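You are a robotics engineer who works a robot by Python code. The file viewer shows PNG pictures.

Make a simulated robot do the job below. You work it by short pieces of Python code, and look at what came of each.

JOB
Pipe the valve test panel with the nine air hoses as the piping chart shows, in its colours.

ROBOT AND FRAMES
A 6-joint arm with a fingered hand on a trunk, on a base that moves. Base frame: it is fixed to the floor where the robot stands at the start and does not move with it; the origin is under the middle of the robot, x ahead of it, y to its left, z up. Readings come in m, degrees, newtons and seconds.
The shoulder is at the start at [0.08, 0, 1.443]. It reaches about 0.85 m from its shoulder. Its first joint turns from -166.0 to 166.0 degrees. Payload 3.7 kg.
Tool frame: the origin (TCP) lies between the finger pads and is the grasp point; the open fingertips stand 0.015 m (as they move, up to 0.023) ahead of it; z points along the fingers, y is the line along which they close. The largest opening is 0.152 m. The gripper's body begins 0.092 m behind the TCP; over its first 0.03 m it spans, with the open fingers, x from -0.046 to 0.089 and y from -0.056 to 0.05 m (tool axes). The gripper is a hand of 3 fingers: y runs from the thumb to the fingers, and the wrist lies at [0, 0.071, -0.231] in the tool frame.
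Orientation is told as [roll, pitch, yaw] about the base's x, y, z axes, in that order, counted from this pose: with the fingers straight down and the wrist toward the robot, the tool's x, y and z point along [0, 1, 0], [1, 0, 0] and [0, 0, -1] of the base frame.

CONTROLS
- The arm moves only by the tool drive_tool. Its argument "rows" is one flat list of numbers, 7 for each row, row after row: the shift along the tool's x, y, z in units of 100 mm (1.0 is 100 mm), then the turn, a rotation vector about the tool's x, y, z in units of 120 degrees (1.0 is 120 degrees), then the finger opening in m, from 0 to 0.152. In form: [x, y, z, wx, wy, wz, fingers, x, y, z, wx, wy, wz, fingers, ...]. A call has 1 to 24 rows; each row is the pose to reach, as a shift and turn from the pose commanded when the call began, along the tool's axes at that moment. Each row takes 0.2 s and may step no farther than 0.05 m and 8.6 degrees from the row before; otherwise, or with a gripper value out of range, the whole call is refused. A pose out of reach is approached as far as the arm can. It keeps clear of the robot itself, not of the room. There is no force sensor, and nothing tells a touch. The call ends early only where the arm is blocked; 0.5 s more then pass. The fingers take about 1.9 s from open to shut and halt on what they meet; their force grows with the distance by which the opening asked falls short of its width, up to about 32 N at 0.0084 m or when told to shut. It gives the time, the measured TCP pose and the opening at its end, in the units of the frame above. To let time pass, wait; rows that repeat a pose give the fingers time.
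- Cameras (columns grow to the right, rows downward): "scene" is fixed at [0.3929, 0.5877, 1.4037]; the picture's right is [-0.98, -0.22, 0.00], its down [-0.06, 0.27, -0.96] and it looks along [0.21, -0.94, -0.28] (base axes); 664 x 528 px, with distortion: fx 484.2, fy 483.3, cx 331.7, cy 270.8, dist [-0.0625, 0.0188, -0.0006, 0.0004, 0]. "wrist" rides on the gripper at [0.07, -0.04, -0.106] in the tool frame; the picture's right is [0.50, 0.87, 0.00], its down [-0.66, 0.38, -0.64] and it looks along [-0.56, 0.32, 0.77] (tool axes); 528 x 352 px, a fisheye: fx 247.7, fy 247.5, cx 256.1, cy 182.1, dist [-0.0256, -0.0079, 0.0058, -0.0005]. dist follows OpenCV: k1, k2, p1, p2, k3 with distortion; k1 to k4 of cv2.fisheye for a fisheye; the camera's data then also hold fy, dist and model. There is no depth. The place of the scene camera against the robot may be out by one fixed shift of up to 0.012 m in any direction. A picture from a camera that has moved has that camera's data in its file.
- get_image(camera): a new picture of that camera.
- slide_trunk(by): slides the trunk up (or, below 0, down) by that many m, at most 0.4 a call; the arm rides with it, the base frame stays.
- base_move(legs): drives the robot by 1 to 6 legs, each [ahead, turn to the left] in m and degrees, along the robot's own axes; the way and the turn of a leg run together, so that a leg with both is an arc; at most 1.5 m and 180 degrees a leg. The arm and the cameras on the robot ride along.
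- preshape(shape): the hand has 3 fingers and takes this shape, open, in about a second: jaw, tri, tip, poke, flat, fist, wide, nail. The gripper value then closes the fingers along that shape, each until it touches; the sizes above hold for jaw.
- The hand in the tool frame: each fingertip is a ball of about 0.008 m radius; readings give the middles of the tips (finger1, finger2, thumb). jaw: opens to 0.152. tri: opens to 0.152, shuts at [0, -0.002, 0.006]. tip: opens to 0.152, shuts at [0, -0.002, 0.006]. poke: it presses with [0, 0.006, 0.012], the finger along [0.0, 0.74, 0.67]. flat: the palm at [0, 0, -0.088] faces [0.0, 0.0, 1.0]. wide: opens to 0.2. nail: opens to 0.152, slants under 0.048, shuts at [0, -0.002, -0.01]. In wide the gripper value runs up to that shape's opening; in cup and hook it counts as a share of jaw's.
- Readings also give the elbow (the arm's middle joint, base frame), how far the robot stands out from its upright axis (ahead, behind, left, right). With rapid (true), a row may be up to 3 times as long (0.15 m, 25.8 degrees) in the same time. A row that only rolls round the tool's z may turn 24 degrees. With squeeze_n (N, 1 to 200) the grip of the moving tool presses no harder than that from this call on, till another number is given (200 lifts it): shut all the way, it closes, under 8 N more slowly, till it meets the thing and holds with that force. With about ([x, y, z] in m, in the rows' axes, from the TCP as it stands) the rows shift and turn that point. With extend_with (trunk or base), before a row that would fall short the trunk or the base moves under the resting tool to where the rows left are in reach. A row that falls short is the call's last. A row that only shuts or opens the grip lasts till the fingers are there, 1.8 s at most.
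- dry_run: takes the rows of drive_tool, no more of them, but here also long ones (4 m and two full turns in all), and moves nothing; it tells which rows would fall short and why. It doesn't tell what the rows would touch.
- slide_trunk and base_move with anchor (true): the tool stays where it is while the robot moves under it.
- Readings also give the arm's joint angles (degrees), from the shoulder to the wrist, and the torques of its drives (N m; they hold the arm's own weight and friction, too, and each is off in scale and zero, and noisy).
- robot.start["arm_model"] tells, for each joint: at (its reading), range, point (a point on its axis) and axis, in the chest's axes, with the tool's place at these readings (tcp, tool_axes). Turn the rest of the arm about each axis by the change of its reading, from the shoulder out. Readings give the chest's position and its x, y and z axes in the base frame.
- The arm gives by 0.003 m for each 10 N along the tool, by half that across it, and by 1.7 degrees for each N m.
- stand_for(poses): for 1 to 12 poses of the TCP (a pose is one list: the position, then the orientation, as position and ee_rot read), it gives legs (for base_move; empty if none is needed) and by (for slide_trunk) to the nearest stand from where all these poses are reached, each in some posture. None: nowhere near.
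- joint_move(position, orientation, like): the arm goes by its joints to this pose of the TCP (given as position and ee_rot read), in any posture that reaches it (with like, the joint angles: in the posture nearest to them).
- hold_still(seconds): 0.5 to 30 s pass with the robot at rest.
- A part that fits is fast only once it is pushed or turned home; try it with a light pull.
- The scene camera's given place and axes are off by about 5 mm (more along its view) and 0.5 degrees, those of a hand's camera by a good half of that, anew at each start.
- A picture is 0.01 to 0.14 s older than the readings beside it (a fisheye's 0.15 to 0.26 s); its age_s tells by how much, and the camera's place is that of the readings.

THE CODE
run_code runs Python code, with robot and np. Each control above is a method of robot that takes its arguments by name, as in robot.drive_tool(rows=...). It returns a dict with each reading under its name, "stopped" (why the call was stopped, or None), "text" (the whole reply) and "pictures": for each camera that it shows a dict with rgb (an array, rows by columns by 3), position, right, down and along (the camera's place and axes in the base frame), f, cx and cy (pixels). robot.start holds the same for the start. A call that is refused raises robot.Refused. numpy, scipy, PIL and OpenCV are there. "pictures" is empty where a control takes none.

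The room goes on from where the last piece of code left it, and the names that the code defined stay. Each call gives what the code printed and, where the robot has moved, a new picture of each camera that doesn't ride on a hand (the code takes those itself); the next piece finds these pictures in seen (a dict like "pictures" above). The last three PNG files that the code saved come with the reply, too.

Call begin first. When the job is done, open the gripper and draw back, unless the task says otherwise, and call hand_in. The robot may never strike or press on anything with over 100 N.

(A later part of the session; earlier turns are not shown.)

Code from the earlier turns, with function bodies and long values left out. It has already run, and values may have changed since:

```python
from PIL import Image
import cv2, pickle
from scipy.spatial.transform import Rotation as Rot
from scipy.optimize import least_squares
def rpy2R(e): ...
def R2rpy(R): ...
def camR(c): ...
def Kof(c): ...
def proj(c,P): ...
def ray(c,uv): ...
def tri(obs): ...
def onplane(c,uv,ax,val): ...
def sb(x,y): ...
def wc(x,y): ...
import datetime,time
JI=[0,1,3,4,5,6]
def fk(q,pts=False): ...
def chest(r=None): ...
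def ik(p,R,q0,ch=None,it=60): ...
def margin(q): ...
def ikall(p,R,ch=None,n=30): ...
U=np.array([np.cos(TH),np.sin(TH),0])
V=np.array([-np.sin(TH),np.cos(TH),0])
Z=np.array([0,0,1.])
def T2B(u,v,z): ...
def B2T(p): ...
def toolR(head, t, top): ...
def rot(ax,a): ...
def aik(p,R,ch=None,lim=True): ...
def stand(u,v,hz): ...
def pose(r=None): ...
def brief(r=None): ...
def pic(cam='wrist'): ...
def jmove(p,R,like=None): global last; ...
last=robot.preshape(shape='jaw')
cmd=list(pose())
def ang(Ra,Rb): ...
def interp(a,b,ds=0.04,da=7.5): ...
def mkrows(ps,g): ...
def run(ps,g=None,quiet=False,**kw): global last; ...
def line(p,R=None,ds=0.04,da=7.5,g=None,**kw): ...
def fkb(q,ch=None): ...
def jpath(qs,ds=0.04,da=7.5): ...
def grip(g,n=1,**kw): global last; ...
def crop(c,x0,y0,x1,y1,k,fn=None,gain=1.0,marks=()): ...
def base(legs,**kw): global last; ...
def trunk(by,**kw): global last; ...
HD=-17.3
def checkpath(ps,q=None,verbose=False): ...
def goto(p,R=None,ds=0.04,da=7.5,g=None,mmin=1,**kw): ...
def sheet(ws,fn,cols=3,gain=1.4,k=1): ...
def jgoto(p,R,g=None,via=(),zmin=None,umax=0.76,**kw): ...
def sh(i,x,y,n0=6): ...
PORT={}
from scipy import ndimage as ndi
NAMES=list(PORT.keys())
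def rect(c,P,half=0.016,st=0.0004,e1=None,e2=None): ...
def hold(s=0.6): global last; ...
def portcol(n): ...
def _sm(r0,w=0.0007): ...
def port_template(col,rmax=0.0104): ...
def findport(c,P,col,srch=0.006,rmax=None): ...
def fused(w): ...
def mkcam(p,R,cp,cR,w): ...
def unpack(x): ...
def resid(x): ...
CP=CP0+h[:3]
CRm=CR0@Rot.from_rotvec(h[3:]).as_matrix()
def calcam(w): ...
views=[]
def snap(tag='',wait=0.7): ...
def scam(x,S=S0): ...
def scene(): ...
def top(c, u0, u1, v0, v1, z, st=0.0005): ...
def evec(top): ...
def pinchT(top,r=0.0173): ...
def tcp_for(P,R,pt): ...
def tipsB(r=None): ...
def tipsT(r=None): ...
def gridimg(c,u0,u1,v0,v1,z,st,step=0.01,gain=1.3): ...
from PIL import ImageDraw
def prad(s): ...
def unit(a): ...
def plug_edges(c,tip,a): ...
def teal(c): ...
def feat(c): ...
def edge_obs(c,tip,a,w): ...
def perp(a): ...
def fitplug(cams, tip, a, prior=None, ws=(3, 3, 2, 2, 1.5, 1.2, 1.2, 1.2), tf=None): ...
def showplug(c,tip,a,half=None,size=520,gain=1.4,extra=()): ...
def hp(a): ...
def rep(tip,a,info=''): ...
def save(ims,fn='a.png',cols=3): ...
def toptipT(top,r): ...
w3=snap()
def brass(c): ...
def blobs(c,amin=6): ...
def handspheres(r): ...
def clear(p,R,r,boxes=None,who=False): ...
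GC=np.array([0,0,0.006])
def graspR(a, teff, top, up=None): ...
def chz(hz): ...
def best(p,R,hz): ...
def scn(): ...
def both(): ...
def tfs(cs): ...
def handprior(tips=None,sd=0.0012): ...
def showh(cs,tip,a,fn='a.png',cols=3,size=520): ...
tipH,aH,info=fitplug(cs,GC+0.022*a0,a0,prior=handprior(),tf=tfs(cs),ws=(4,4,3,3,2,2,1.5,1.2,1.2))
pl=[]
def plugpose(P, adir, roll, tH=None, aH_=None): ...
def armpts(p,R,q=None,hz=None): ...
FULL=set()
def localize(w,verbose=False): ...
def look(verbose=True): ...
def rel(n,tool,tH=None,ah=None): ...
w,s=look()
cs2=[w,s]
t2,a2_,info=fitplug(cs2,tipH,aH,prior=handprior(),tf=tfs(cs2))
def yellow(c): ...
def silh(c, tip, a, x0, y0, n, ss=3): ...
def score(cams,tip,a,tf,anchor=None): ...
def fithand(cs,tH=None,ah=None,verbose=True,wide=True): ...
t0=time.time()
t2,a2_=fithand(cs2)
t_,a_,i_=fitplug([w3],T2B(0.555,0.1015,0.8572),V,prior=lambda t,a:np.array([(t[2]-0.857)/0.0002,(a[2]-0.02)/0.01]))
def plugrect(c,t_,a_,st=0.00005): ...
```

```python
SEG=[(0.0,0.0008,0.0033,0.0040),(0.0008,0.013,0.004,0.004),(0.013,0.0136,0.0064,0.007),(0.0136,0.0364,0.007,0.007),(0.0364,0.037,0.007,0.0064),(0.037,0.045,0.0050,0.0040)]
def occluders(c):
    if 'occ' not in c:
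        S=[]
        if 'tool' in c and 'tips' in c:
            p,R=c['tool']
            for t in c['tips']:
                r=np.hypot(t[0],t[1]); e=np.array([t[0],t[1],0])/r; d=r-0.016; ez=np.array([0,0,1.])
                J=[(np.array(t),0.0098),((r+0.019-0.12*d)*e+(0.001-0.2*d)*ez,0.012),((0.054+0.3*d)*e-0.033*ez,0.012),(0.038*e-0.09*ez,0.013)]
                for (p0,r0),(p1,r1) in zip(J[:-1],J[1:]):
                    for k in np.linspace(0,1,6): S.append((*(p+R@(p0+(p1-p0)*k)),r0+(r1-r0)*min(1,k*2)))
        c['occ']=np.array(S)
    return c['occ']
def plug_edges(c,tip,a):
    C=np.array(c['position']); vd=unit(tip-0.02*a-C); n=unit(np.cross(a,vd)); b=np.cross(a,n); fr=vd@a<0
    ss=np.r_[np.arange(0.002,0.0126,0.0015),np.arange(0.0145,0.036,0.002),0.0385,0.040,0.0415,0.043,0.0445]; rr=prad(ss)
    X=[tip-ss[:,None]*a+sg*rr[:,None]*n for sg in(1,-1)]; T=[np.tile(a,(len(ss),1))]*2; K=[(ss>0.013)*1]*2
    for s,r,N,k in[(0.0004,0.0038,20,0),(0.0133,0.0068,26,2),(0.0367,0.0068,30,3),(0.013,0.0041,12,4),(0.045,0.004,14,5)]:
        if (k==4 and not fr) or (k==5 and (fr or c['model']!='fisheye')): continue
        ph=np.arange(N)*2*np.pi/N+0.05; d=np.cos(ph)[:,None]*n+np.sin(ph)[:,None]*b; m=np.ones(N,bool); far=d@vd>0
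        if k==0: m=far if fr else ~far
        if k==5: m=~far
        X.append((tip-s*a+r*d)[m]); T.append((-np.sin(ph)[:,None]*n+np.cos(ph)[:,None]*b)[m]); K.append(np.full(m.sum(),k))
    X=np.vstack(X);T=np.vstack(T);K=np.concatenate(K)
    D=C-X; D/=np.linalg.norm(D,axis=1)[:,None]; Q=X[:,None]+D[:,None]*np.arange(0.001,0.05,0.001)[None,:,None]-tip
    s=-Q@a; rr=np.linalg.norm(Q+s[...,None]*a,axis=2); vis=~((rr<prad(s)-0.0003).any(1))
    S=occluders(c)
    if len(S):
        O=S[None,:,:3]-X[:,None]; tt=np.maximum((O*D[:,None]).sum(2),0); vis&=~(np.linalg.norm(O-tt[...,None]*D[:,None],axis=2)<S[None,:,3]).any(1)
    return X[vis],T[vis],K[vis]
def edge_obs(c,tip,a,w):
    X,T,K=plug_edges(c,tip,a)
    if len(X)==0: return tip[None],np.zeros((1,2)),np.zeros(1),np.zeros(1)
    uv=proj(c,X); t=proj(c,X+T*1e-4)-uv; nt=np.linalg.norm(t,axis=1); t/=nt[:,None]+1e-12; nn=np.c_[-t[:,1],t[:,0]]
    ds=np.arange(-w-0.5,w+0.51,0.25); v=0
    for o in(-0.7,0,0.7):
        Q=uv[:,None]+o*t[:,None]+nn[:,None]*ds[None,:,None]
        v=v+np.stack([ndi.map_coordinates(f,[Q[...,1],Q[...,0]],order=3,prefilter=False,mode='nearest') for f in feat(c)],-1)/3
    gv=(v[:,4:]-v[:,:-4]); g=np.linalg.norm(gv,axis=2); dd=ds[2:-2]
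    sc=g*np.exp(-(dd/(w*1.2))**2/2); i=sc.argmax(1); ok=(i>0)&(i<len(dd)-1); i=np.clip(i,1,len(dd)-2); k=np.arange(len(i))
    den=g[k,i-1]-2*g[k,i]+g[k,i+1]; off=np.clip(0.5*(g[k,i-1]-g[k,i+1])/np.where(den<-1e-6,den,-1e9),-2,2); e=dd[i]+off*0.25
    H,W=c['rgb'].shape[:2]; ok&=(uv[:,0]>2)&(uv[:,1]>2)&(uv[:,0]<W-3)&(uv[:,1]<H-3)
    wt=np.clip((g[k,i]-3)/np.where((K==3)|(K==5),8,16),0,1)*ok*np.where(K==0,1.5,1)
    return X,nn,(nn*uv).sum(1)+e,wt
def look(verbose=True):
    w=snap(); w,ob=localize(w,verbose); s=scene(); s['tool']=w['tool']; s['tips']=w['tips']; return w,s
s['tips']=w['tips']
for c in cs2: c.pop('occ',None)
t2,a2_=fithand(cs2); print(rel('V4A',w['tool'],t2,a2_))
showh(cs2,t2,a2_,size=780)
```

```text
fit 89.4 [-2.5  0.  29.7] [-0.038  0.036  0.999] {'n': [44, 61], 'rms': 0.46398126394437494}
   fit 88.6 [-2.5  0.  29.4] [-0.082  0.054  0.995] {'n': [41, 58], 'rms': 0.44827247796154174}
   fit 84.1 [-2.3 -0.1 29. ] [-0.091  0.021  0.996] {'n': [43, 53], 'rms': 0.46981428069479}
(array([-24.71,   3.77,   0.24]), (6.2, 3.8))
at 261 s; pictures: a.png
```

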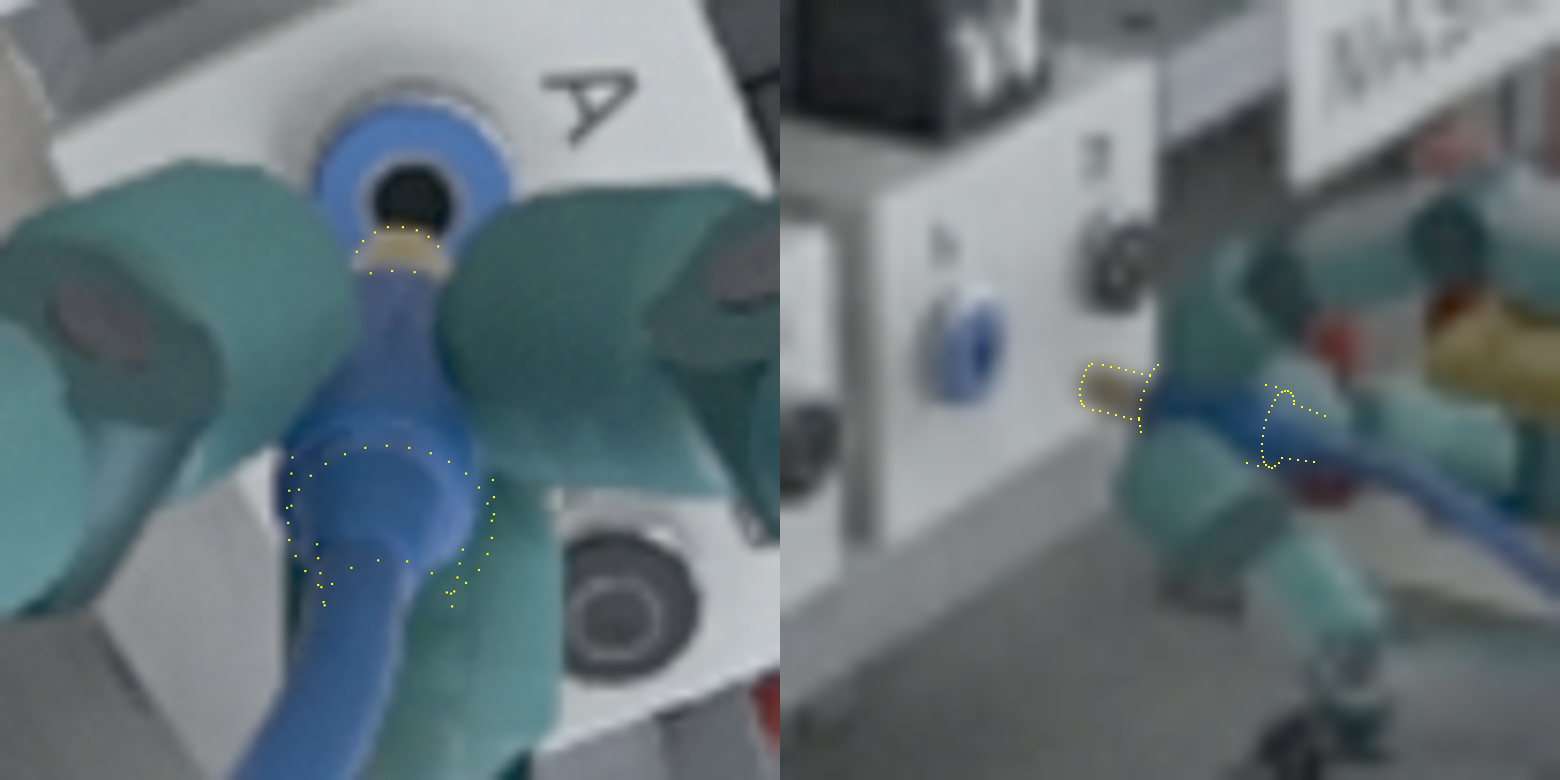

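```python
def fithand(cs,tH=None,ah=None,verbose=True,wide=True):
    tH=tipH if tH is None else tH; ah=aH if ah is None else ah; tf=tfs(cs); tips=cs[0]['tips']
    c0=0.5*(GC+tips.mean(0)); L=(tH-c0)@ah; cand=[]; e=evec('f2'); sv=np.cross([0,0,1.],e); pr=handprior([c0],0.0012)
    def sc_(t,a): return score(cs,t,a,tf,tH)-1.0*(pr(t,a)**2).sum()
    for dl in([-0.004,-0.002,0,0.002,0.004,0.006] if wide else [-0.001,0.001]):
        for d1 in(np.arange(-0.3,0.31,0.075) if wide else [-0.08,0,0.08]):
            for d2 in(np.arange(-0.225,0.23,0.075) if wide else [-0.08,0,0.08]):
                a=unit(ah+d1*e+d2*sv); t=c0+(L+dl)*a; cand.append((sc_(t,a),t,a))
    cand.sort(key=lambda x:-x[0]); out=[]
    def ref(t,a):
        t,a,info=fitplug(cs,t,a,prior=pr,tf=tf,ws=(1.5,1.2,1.2)); return (sc_(t,a),t,a,info)
    out=[ref(t,a) for sc,t,a in cand[:5]+[(0,tH,ah)]]; out.sort(key=lambda x:-x[0])
    t0_,a0_=out[0][1:3]; cand=[]
    for d1 in np.arange(-0.15,0.151,0.025):
        for d2 in np.arange(-0.125,0.126,0.025):
            a=unit(a0_+d1*e+d2*sv); cand.append((sc_(t0_,a),t0_,a))
    cand.sort(key=lambda x:-x[0]); out+=[ref(t,a) for sc,t,a in cand[:4]]; out.sort(key=lambda x:-x[0])
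    if verbose:
        for o in out[:3]: print('   fit',round(o[0],1),(o[1]*1000).round(1),o[2].round(3),o[3])
    return out[0][1],out[0][2]
t2,a2_=fithand(cs2); print(rel('V4A',w['tool'],t2,a2_))
t3,a3=fithand([w]); print(rel('V4A',w['tool'],t3,a3))
showh(cs2,t2,a2_,size=780); showh(cs2,t3,a3,'b.png',size=780)
```

```text
fit 94.9 [-2.7  0.4 29.8] [-0.074  0.101  0.992] {'n': [47, 64], 'rms': 0.5050267554403647}
   fit 94.6 [-2.5  0.3 29.6] [-0.051  0.089  0.995] {'n': [45, 62], 'rms': 0.4657815068278789}
   fit 93.3 [-2.6  0.4 30.1] [-0.012  0.093  0.996] {'n': [48, 68], 'rms': 0.5573227566095067}
(array([-24.53,   3.37,   0.36]), (2.0, 4.2))
   fit 44.3 [-3.5  0.9 31.7] [-0.038  0.079  0.996] {'n': [49], 'rms': 0.43498510064898516}
   fit 39.5 [-1.7  0.1 28.7] [-0.011  0.093  0.996] {'n': [49], 'rms': 0.5603091845630385}
   fit 38.6 [-2.5  0.5 29.9] [-0.045  0.096  0.994] {'n': [51], 'rms': 0.6446154017817011}
(array([-22.52,   2.87,   0.11]), (4.2, 5.2))
at 261 s; pictures: a.png, b.png
```

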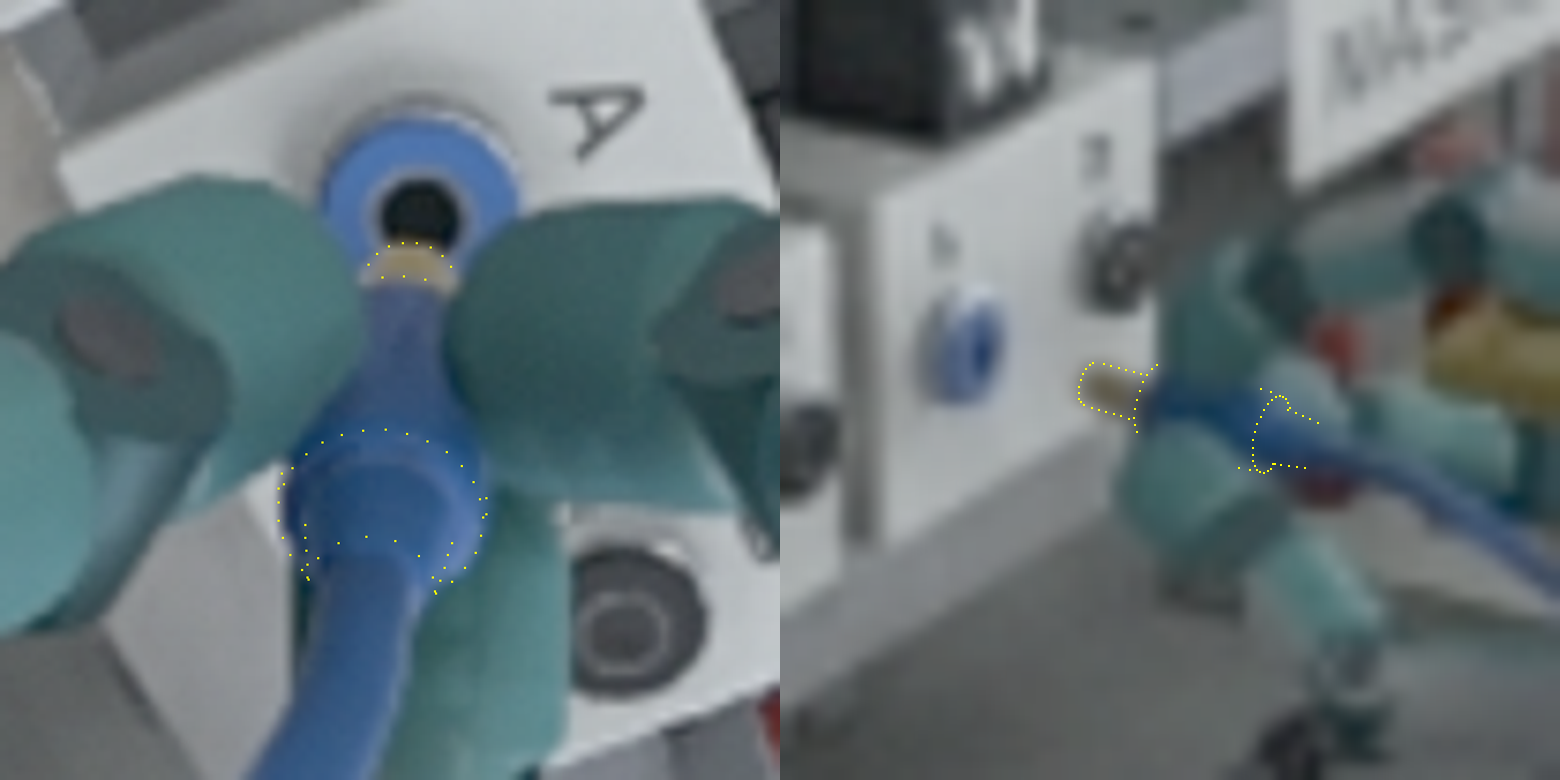

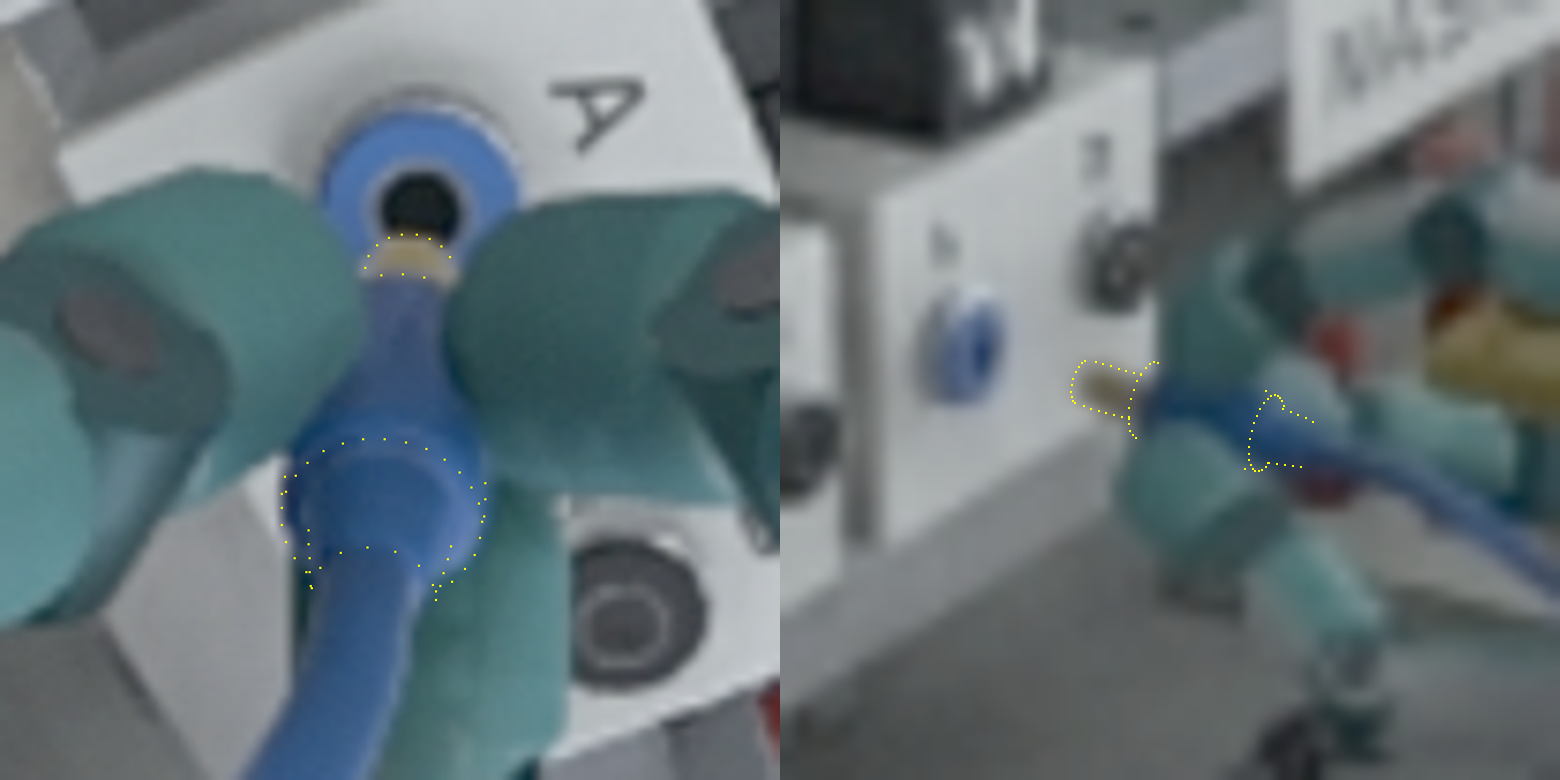

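```python
tipH,aH=t2,unit([-0.06,0.095,0.993])
def align(n,d,roll,tool,adir=None):
    # move the command so that the measured tool pose lands on the wanted one
    p,R=plugpose(PORT[n]+d*U,U if adir is None else adir,roll); pm,Rm=tool
    dR=R@Rm.T
    return cmd[0]+(p-pm),dR@cmd[1]
def force(t0,r=None):
    r=r or last; q=np.array(r['joint angles']); cp,cR=chest(r); p,R,P,A=fk(q,True)
    J=np.cross(A,p+R@tipH-P)@cR.T; dt=(np.array(r['joint torques'])-t0)[JI]; wt=1/np.array([0.35,0.5,0.3,0.12,0.1,0.08])
    return B2T(np.linalg.lstsq(J*wt[:,None],dt*wt,rcond=None)[0])
goto(*align('V4A',-0.012,35,w['tool']),ds=0.005,quiet=True)
w,s=look(); print(rel('V4A',w['tool']))
goto(*align('V4A',-0.004,35,w['tool']),ds=0.004,quiet=True)
w,s=look(); print(rel('V4A',w['tool']),last['joint torques'])
t2,a2_=fithand([w,s],wide=False); print(rel('V4A',w['tool'],t2,a2_))
showh([w,s],t2,a2_,size=780)
```

```text
loc ['V3B'] [-0.05  0.33 -0.19] [-0.  0.  0.] res 0.01
(array([-12.53,  -0.69,   0.57]), (0.0, 0.1))
   loc ['V4B', 'V3B'] [-0.39  0.15 -0.35] [ 0.04 -0.01 -0.01] res 0.05
(array([-3.18,  0.78, -0.47]), (0.2, -0.0)) [-2.06, 11.69, -0.13, 4.95, 0.99, -0.07, -0.11]
   fit 90.0 [-2.1  0.2 29.3] [-0.055  0.112  0.992] {'n': [53, 60], 'rms': 0.5684766006121511}
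   fit 89.9 [-2.1  0.1 29.2] [-0.063  0.112  0.992] {'n': [53, 60], 'rms': 0.5572659822831882}
   fit 89.5 [-1.3 -0.4 27.9] [0.003 0.132 0.991] {'n': [41, 68], 'rms': 0.5156980531222798}
(array([-3.73,  1.23, -0.12]), (-0.5, 0.8))
at 272 s; pictures: scene, a.png
```

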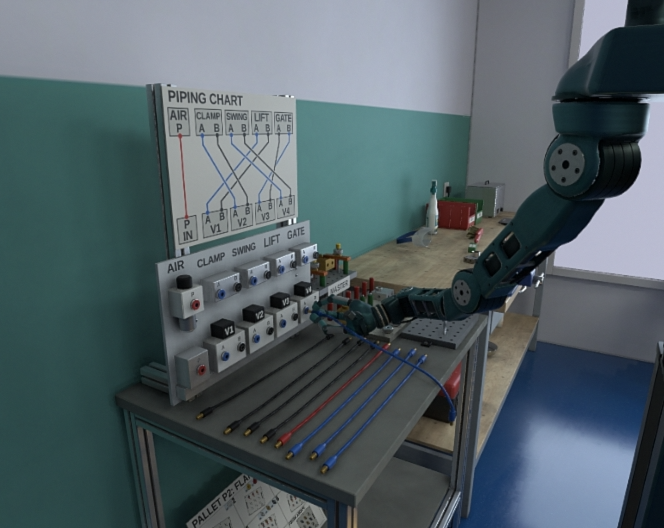

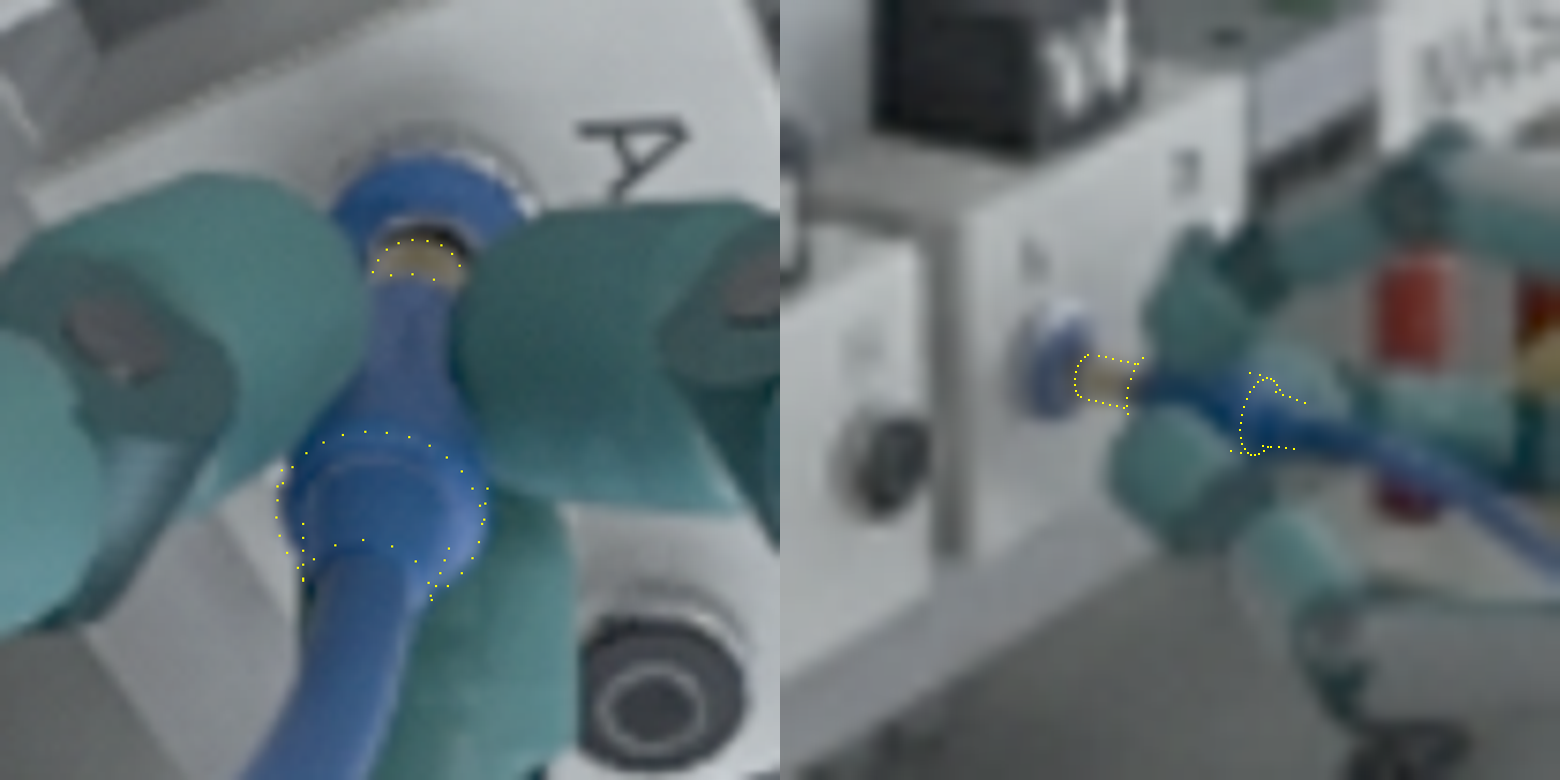

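```python
t0=np.array(last['joint torques'])
grip(0.0,squeeze_n=25); print(last['grip_width'])
goto(cmd[0]-0.0008*V+0.0004*Z,quiet=True)
ws=[]
for k in range(8):
    goto(cmd[0]+0.002*U,quiet=True); hold(0.5); f=force(t0)
    print(k,rel('V4A',pose()),'cmd',rel('V4A',cmd)[0],'F',f.round(1),last['grip_width'],(tipsT()[:,2]).round(1))
    ws.append(snap(wait=0))
    if f[0]>14: break
save([np.array(crop(a,215,105,305,205,4,None,1.5)) for a in ws],cols=4)
s=scene(); m=proj(s,PORT['V4A'])[0].astype(int); crop(s,m[0]-25,m[1]-30,m[0]+55,m[1]+30,12,'b.png',1.6)
```

```text
0.0107
0 (array([-1.58, -0.6 ,  0.82]), (0.3, 0.0)) cmd [-1.05 -0.77  0.76] F [ 0.7  0.  -0.1] 0.0109 [3.4 4.5 5.9]
1 (array([ 1.46, -0.36,  0.47]), (0.1, -0.1)) cmd [ 0.95 -0.77  0.76] F [-0.2  0.   0.7] 0.011 [3.4 4.5 5.9]
2 (array([ 2.06, -0.6 ,  0.78]), (0.1, -0.1)) cmd [ 2.95 -0.77  0.76] F [1.9 0.3 0.5] 0.0109 [4.3 4.5 5.9]
3 (array([ 3.65, -0.31,  0.48]), (0.1, -0.1)) cmd [ 4.95 -0.77  0.76] F [3.6 0.1 0.3] 0.0109 [4.3 4.1 5.9]
4 (array([ 3.93, -0.27,  0.47]), (0.0, -0.1)) cmd [ 6.95 -0.77  0.76] F [5.6 0.5 0.4] 0.0109 [4.3 4.1 5.9]
5 (array([ 7.87, -1.05,  1.41]), (0.2, 0.0)) cmd [ 8.95 -0.77  0.76] F [3.9 0.3 0.4] 0.0109 [4.3 4.1 5.9]
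6 (array([ 8.41, -1.1 ,  1.32]), (0.2, 0.0)) cmd [10.95 -0.77  0.76] F [ 6.6  0.4 -0.1] 0.011 [4.3 4.1 5.9]
7 (array([ 8.77, -0.25,  0.21]), (0.2, 0.0)) cmd [12.95 -0.77  0.76] F [ 8.8  0.2 -0.7] 0.011 [4.3 4.1 5.9]
at 287 s; pictures: scene, a.png, b.png
```

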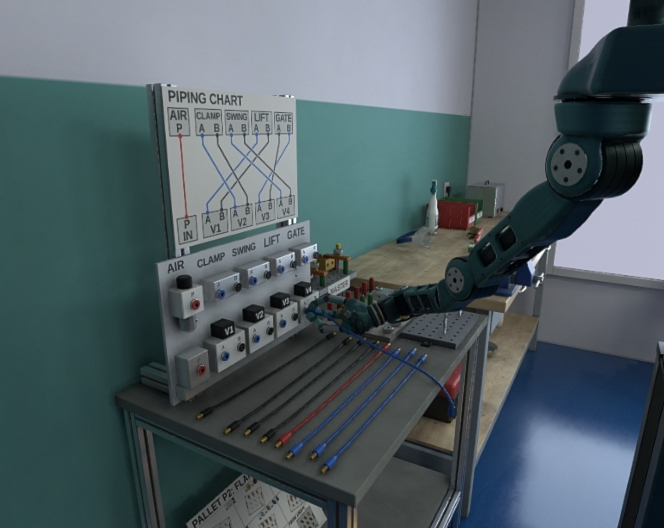

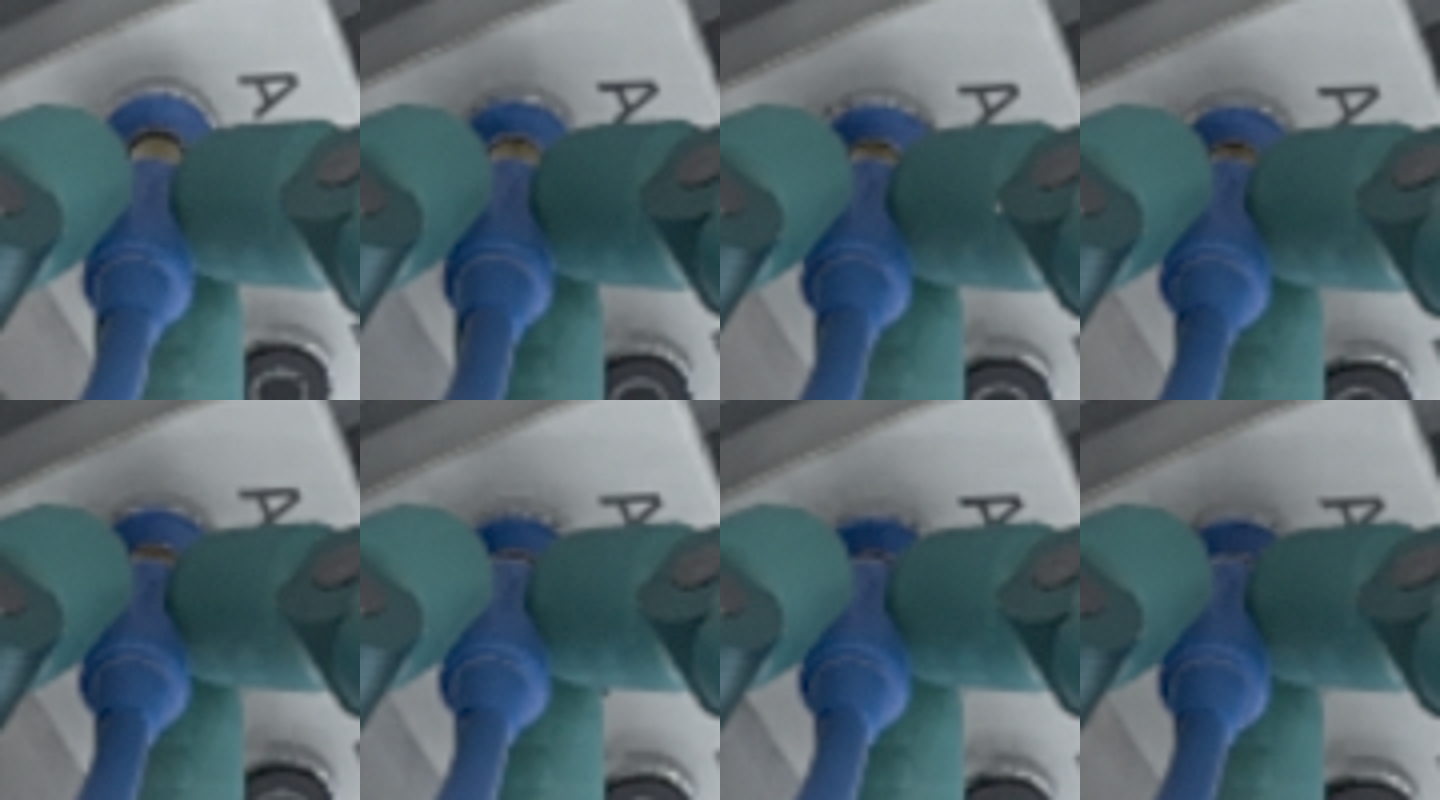

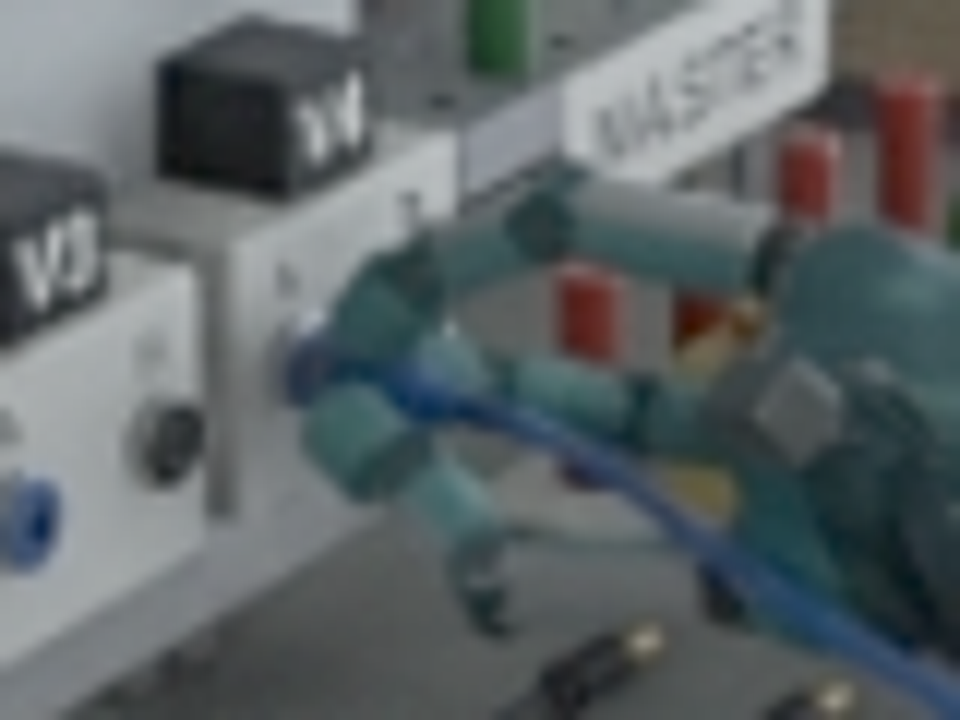

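```python
ws=[]
for k in range(8):
    goto(cmd[0]+0.0015*U,quiet=True); hold(0.5); f=force(t0)
    print(k,rel('V4A',pose()),'cmd',rel('V4A',cmd)[0],'F',f.round(1),last['grip_width'],(tipsT()[:,2]).round(1))
    ws.append(snap(wait=0))
    if f[0]>19 or rel('V4A',cmd)[0][0]-rel('V4A',pose())[0][0]>8: break
save([np.array(crop(a,215,105,305,205,4,None,1.5)) for a in ws],cols=4)
s=scene(); m=proj(s,PORT['V4A'])[0].astype(int); crop(s,m[0]-25,m[1]-30,m[0]+55,m[1]+30,12,'b.png',1.6)
```

```text
0 (array([ 9.08, -0.24,  0.37]), (0.2, -0.1)) cmd [14.45 -0.77  0.76] F [ 9.7 -0.  -0.3] 0.0114 [4.3 4.1 5.9]
1 (array([11.33, -1.71, -0.39]), (0.3, 0.0)) cmd [15.95 -0.77  0.76] F [11.8 -0.5 -0.9] 0.0113 [4.3 4.1 5.9]
path margin -999 None
Traceback (most recent call last):
  File "code54", line 4, in <module>
    goto(cmd[0]+0.0015*U,quiet=True); hold(0.5); f=force(t0)
    ~~~~^^^^^^^^^^^^^^^^^^^^^^^^^^^^
  File "code14", line 15, in goto
    print('path margin',m,None if qs is None else qs[:,JI].round(0)); raise RuntimeError('bad path')
                                                                      ^^^^^^^^^^^^^^^^^^^^^^^^^^^^^^
RuntimeError: bad path
at 290 s; pictures: scene
```

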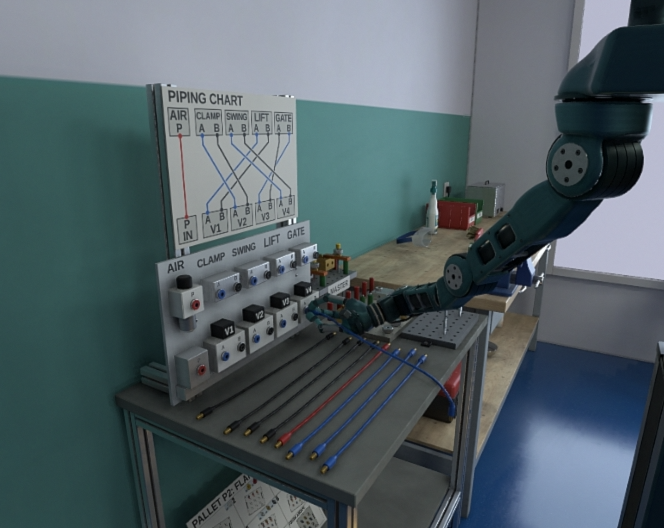

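```python
brief()
line(cmd[0]-0.004*U,quiet=True); hold(0.5); print(rel('V4A',pose()),force(t0).round(1))
for k in range(3):
    trunk(-0.02,anchor=True); print(rel('V4A',pose()),last['joint torques'])
w,s=look(); print(rel('V4A',w['tool']),last['grip_width'],last['joint torques'])
save([np.array(crop(a,215,105,305,205,6,None,1.5)) for a in ws+[w]],cols=3)
```

```text
t 289.5 stop None T [ 0.8374 -0.3328  0.9465] rpy [89.7, -34.6, -100.4] g 0.0113 q [34.9, 39.8, 0.0, 27.5, 74.3, -69.4, -44.7]
(array([11.05, -1.51, -0.13]), (0.2, -0.1)) [ 5.1 -0.2 -0.5]
chest [0.0936, -0.1874, 1.3399] None
t 291.6 stop None T [ 0.8371 -0.3326  0.9469] rpy [89.6, -34.6, -100.3] g 0.0111 q [34.9, 34.8, 0.0, 42.6, 70.9, -72.4, -34.5]
(array([11.05, -1.46, -0.03]), (0.3, -0.1)) [-2.78, 13.71, 0.11, 5.64, 1.17, 0.51, -0.05]
chest [0.0946, -0.1863, 1.3217] None
t 292.8 stop None T [ 0.8371 -0.3326  0.947 ] rpy [89.6, -34.6, -100.4] g 0.0111 q [34.9, 33.0, 0.0, 50.3, 69.2, -74.4, -28.6]
(array([11.05, -1.51,  0.07]), (0.2, -0.1)) [-2.82, 13.9, 0.29, 5.44, 1.38, 0.63, -0.18]
chest [0.0945, -0.1877, 1.3023] None
t 293.8 stop None T [ 0.8371 -0.3327  0.9469] rpy [89.6, -34.8, -100.3] g 0.0111 q [34.9, 32.0, 0.0, 56.2, 68.0, -76.2, -24.0]
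(array([11.08, -1.56, -0.02]), (0.3, -0.0)) [-2.72, 14.29, 0.13, 5.49, 1.36, 0.8, -0.13]
   loc ['V3B'] [0.06 0.78 0.41] [ 0.01 -0.    0.  ] res 0.02
(array([10.51, -0.54,  0.12]), (0.2, -0.1)) 0.0111 [-2.74, 13.46, 0.34, 5.88, 1.24, 0.74, -0.1]
at 294 s; pictures: scene, a.png
```

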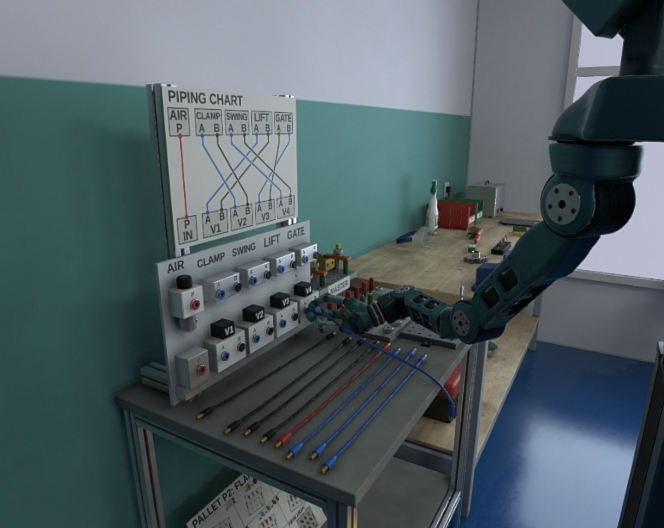

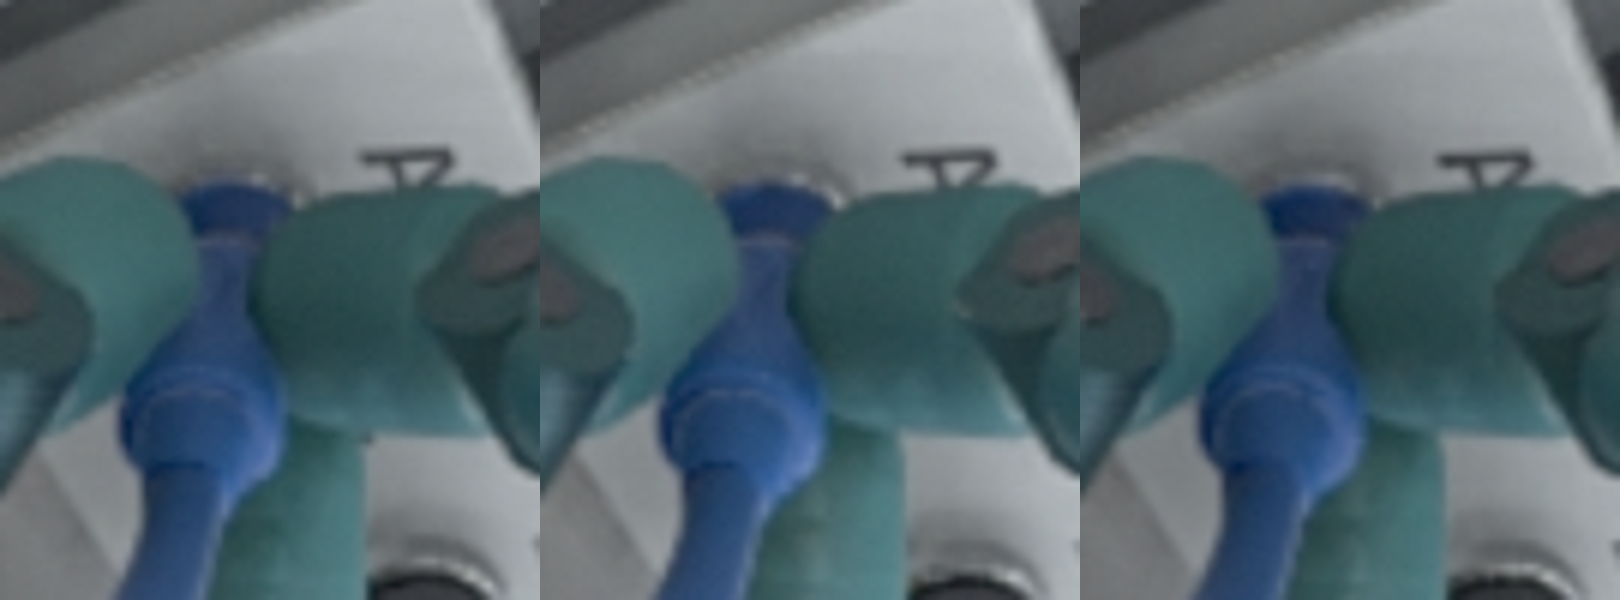

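```python
t1=np.array(last['joint torques']); ws=[]
for k in range(8):
    goto(cmd[0]+0.0015*U,quiet=True); w=snap(wait=0.5); f=force(t1); w,_=localize(w)
    print(k,rel('V4A',w['tool']),'cmd',rel('V4A',cmd)[0],'F',f.round(1),last['grip_width'],(tipsT()[:,2]).round(1))
    ws.append(w)
    if f[0]>17: break
save([np.array(crop(a,215,105,305,205,4,None,1.5)) for a in ws],cols=4)
```

```text
0 (array([10.74, -0.52,  0.11]), (0.2, -0.1)) cmd [12.58 -1.56 -0.02] F [ 2.8  0.9 -0.3] 0.0111 [4.3 4.1 5.9]
1 (array([11.  , -0.61,  0.02]), (0.3, -0.0)) cmd [14.08 -1.56 -0.02] F [ 6.7 -0.2 -0.2] 0.0114 [4.3 4.1 5.9]
2 (array([11.11, -0.63,  0.03]), (0.3, -0.1)) cmd [15.58 -1.56 -0.02] F [ 9.   0.  -0.6] 0.0114 [4.3 4.1 5.9]
3 (array([13.99, -0.65, -0.  ]), (0.3, -0.1)) cmd [17.08 -1.56 -0.02] F [ 5.5 -0.1 -1. ] 0.0114 [4.3 4.1 5.9]
4 (array([14.64, -0.7 ,  0.06]), (0.3, -0.0)) cmd [18.58 -1.56 -0.02] F [ 6.5 -0.2 -0.8] 0.0114 [4.3 4.1 5.9]
5 (array([14.34, -0.66,  0.29]), (0.2, -0.1)) cmd [20.08 -1.56 -0.02] F [ 9.5  0.2 -0.8] 0.0114 [4.3 4.1 5.9]
6 (array([14.95, -0.73,  0.2 ]), (0.3, -0.1)) cmd [21.58 -1.56 -0.02] F [11.9 -0.2 -1.1] 0.0116 [4.3 4.7 5.9]
7 (array([15.47, -0.68,  0.23]), (0.3, -0.1)) cmd [23.08 -1.56 -0.02] F [14.  0. -1.] 0.0118 [4.3 4.7 5.9]
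at 302 s; pictures: scene, a.png
```

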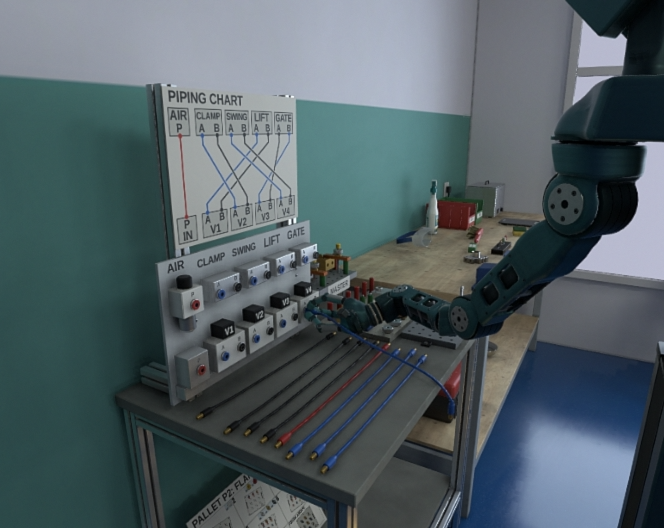

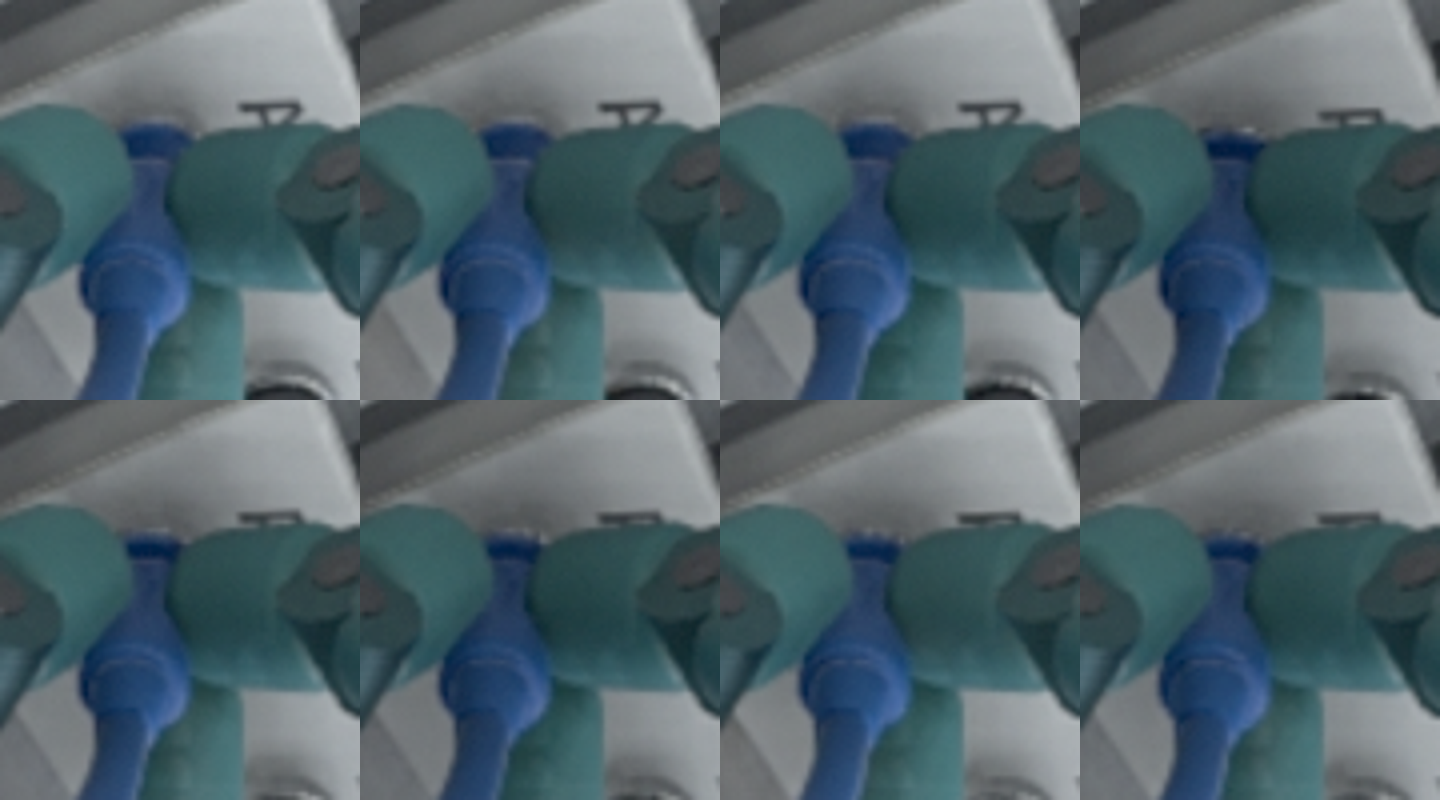

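```python
for d in [0.006,0.003,0.002,0.002,0.002]:
    goto(cmd[0]-d*U,ds=0.003,quiet=True); w=snap(wait=0.5); f=force(t1); w,_=localize(w)
    print(rel('V4A',w['tool']),'cmd',rel('V4A',cmd)[0],'F',f.round(1),last['grip_width'])
    if f[0]<-10: break
goto(cmd[0]+0.003*U,quiet=True)
grip(0.035); hold(0.5); print('free',force(t1).round(1))
w,s=look(); FULL.add('V4A')
t2,a2_,info=fitplug([w,s],PORT['V4A']+0.013*U,U); print((B2T(t2-PORT['V4A'])*1000).round(1),hp(a2_),info)
save([showplug(c,PORT['V4A']+0.013*U,U,size=780) for c in(w,s)])
```

```text
(array([14.63, -0.71,  0.27]), (0.2, -0.1)) cmd [17.08 -1.56 -0.02] F [ 4.2  0.9 -0.8] 0.0117
(array([14.35, -0.7 ,  0.47]), (0.2, -0.2)) cmd [14.08 -1.56 -0.02] F [-1.4  0.9 -0.1] 0.0117
(array([12.87, -0.6 ,  0.74]), (0.1, -0.1)) cmd [12.08 -1.56 -0.02] F [-5.7  2.1 -0.8] 0.0109
(array([12.86, -0.44,  0.65]), (0.0, -0.0)) cmd [10.08 -1.56 -0.02] F [-8.7  2.7 -0.7] 0.0109
(array([12.59, -0.3 ,  0.58]), (0.1, 0.1)) cmd [ 8.08 -1.56 -0.02] F [-11.5   3.   -0.8] 0.0106
free [-5.1  0.1 -0.1]
   loc ['V3B'] [-0.07  0.13 -0.3 ] [-0.  0.  0.] res 0.01
[16.4  0.1  0.6] (2.0, 4.1) {'n': [74, 77], 'rms': 0.5757946433557709}
at 312 s; pictures: scene, a.png
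```

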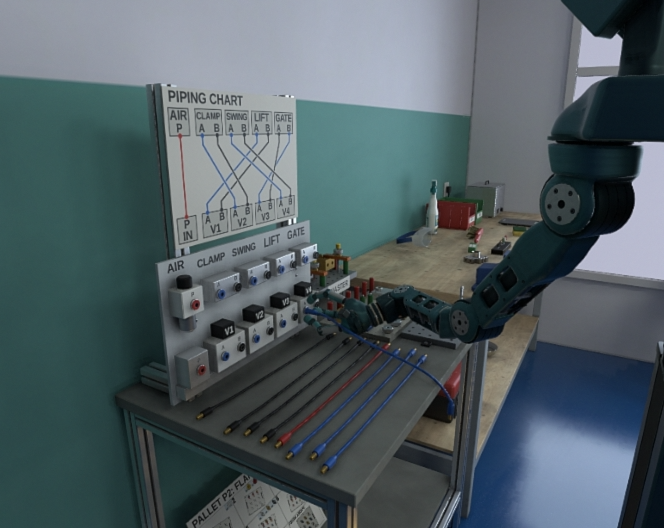

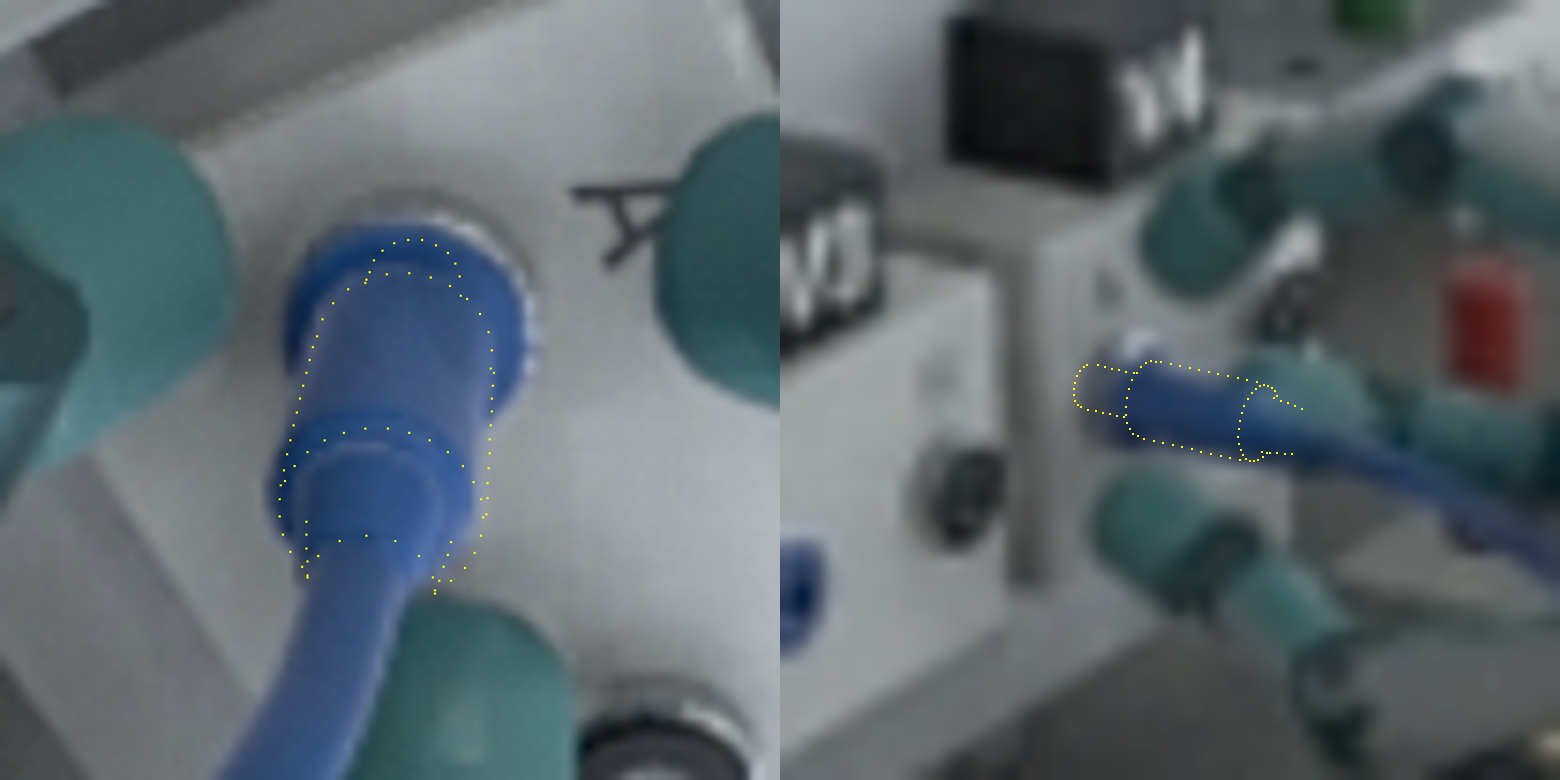

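```python
P=PORT['V4A']; grip(0.05)
def handat(P,t,roll,hd=0): R=toolR(HD+hd,t,roll); return tcp_for(P,R,GC),R
wps=[handat(P-0.035*U,85,35),handat(P-0.045*U+0.003*Z,70,80),handat(P-0.05*U+0.01*Z,60,135),handat(P-0.08*U+0.09*Z,55,150)]
prev=tuple(cmd)
for wp in wps:
    print(round(min(clear(p,R,0.033) for p,R in interp(prev,wp,0.01,4)),4),best(*wp,chest()[0][2])); prev=wp
for wp in wps: goto(*wp,ds=0.015,da=6,quiet=True)
w=snap(); s=scene(); brief()
crop(s,270,270,500,470,5,'a.png',1.4)
```

```text
0.0154 [34, 24, 74, 61, -75, -8]
0.0295 [27, 26, 90, 19, -91, -16]
0.0314 [18, 26, 96, -17, -86, -53]
0.0361 [18, 29, 110, -24, -99, -73]
t 320.7 stop None T [ 0.7714 -0.3272  1.0401] rpy [-51.1, -24.3, 54.2] g 0.0505 q [17.6, 29.7, 0.0, 110.0, -24.0, -99.2, -72.6]
at 321 s; pictures: scene, a.png
```

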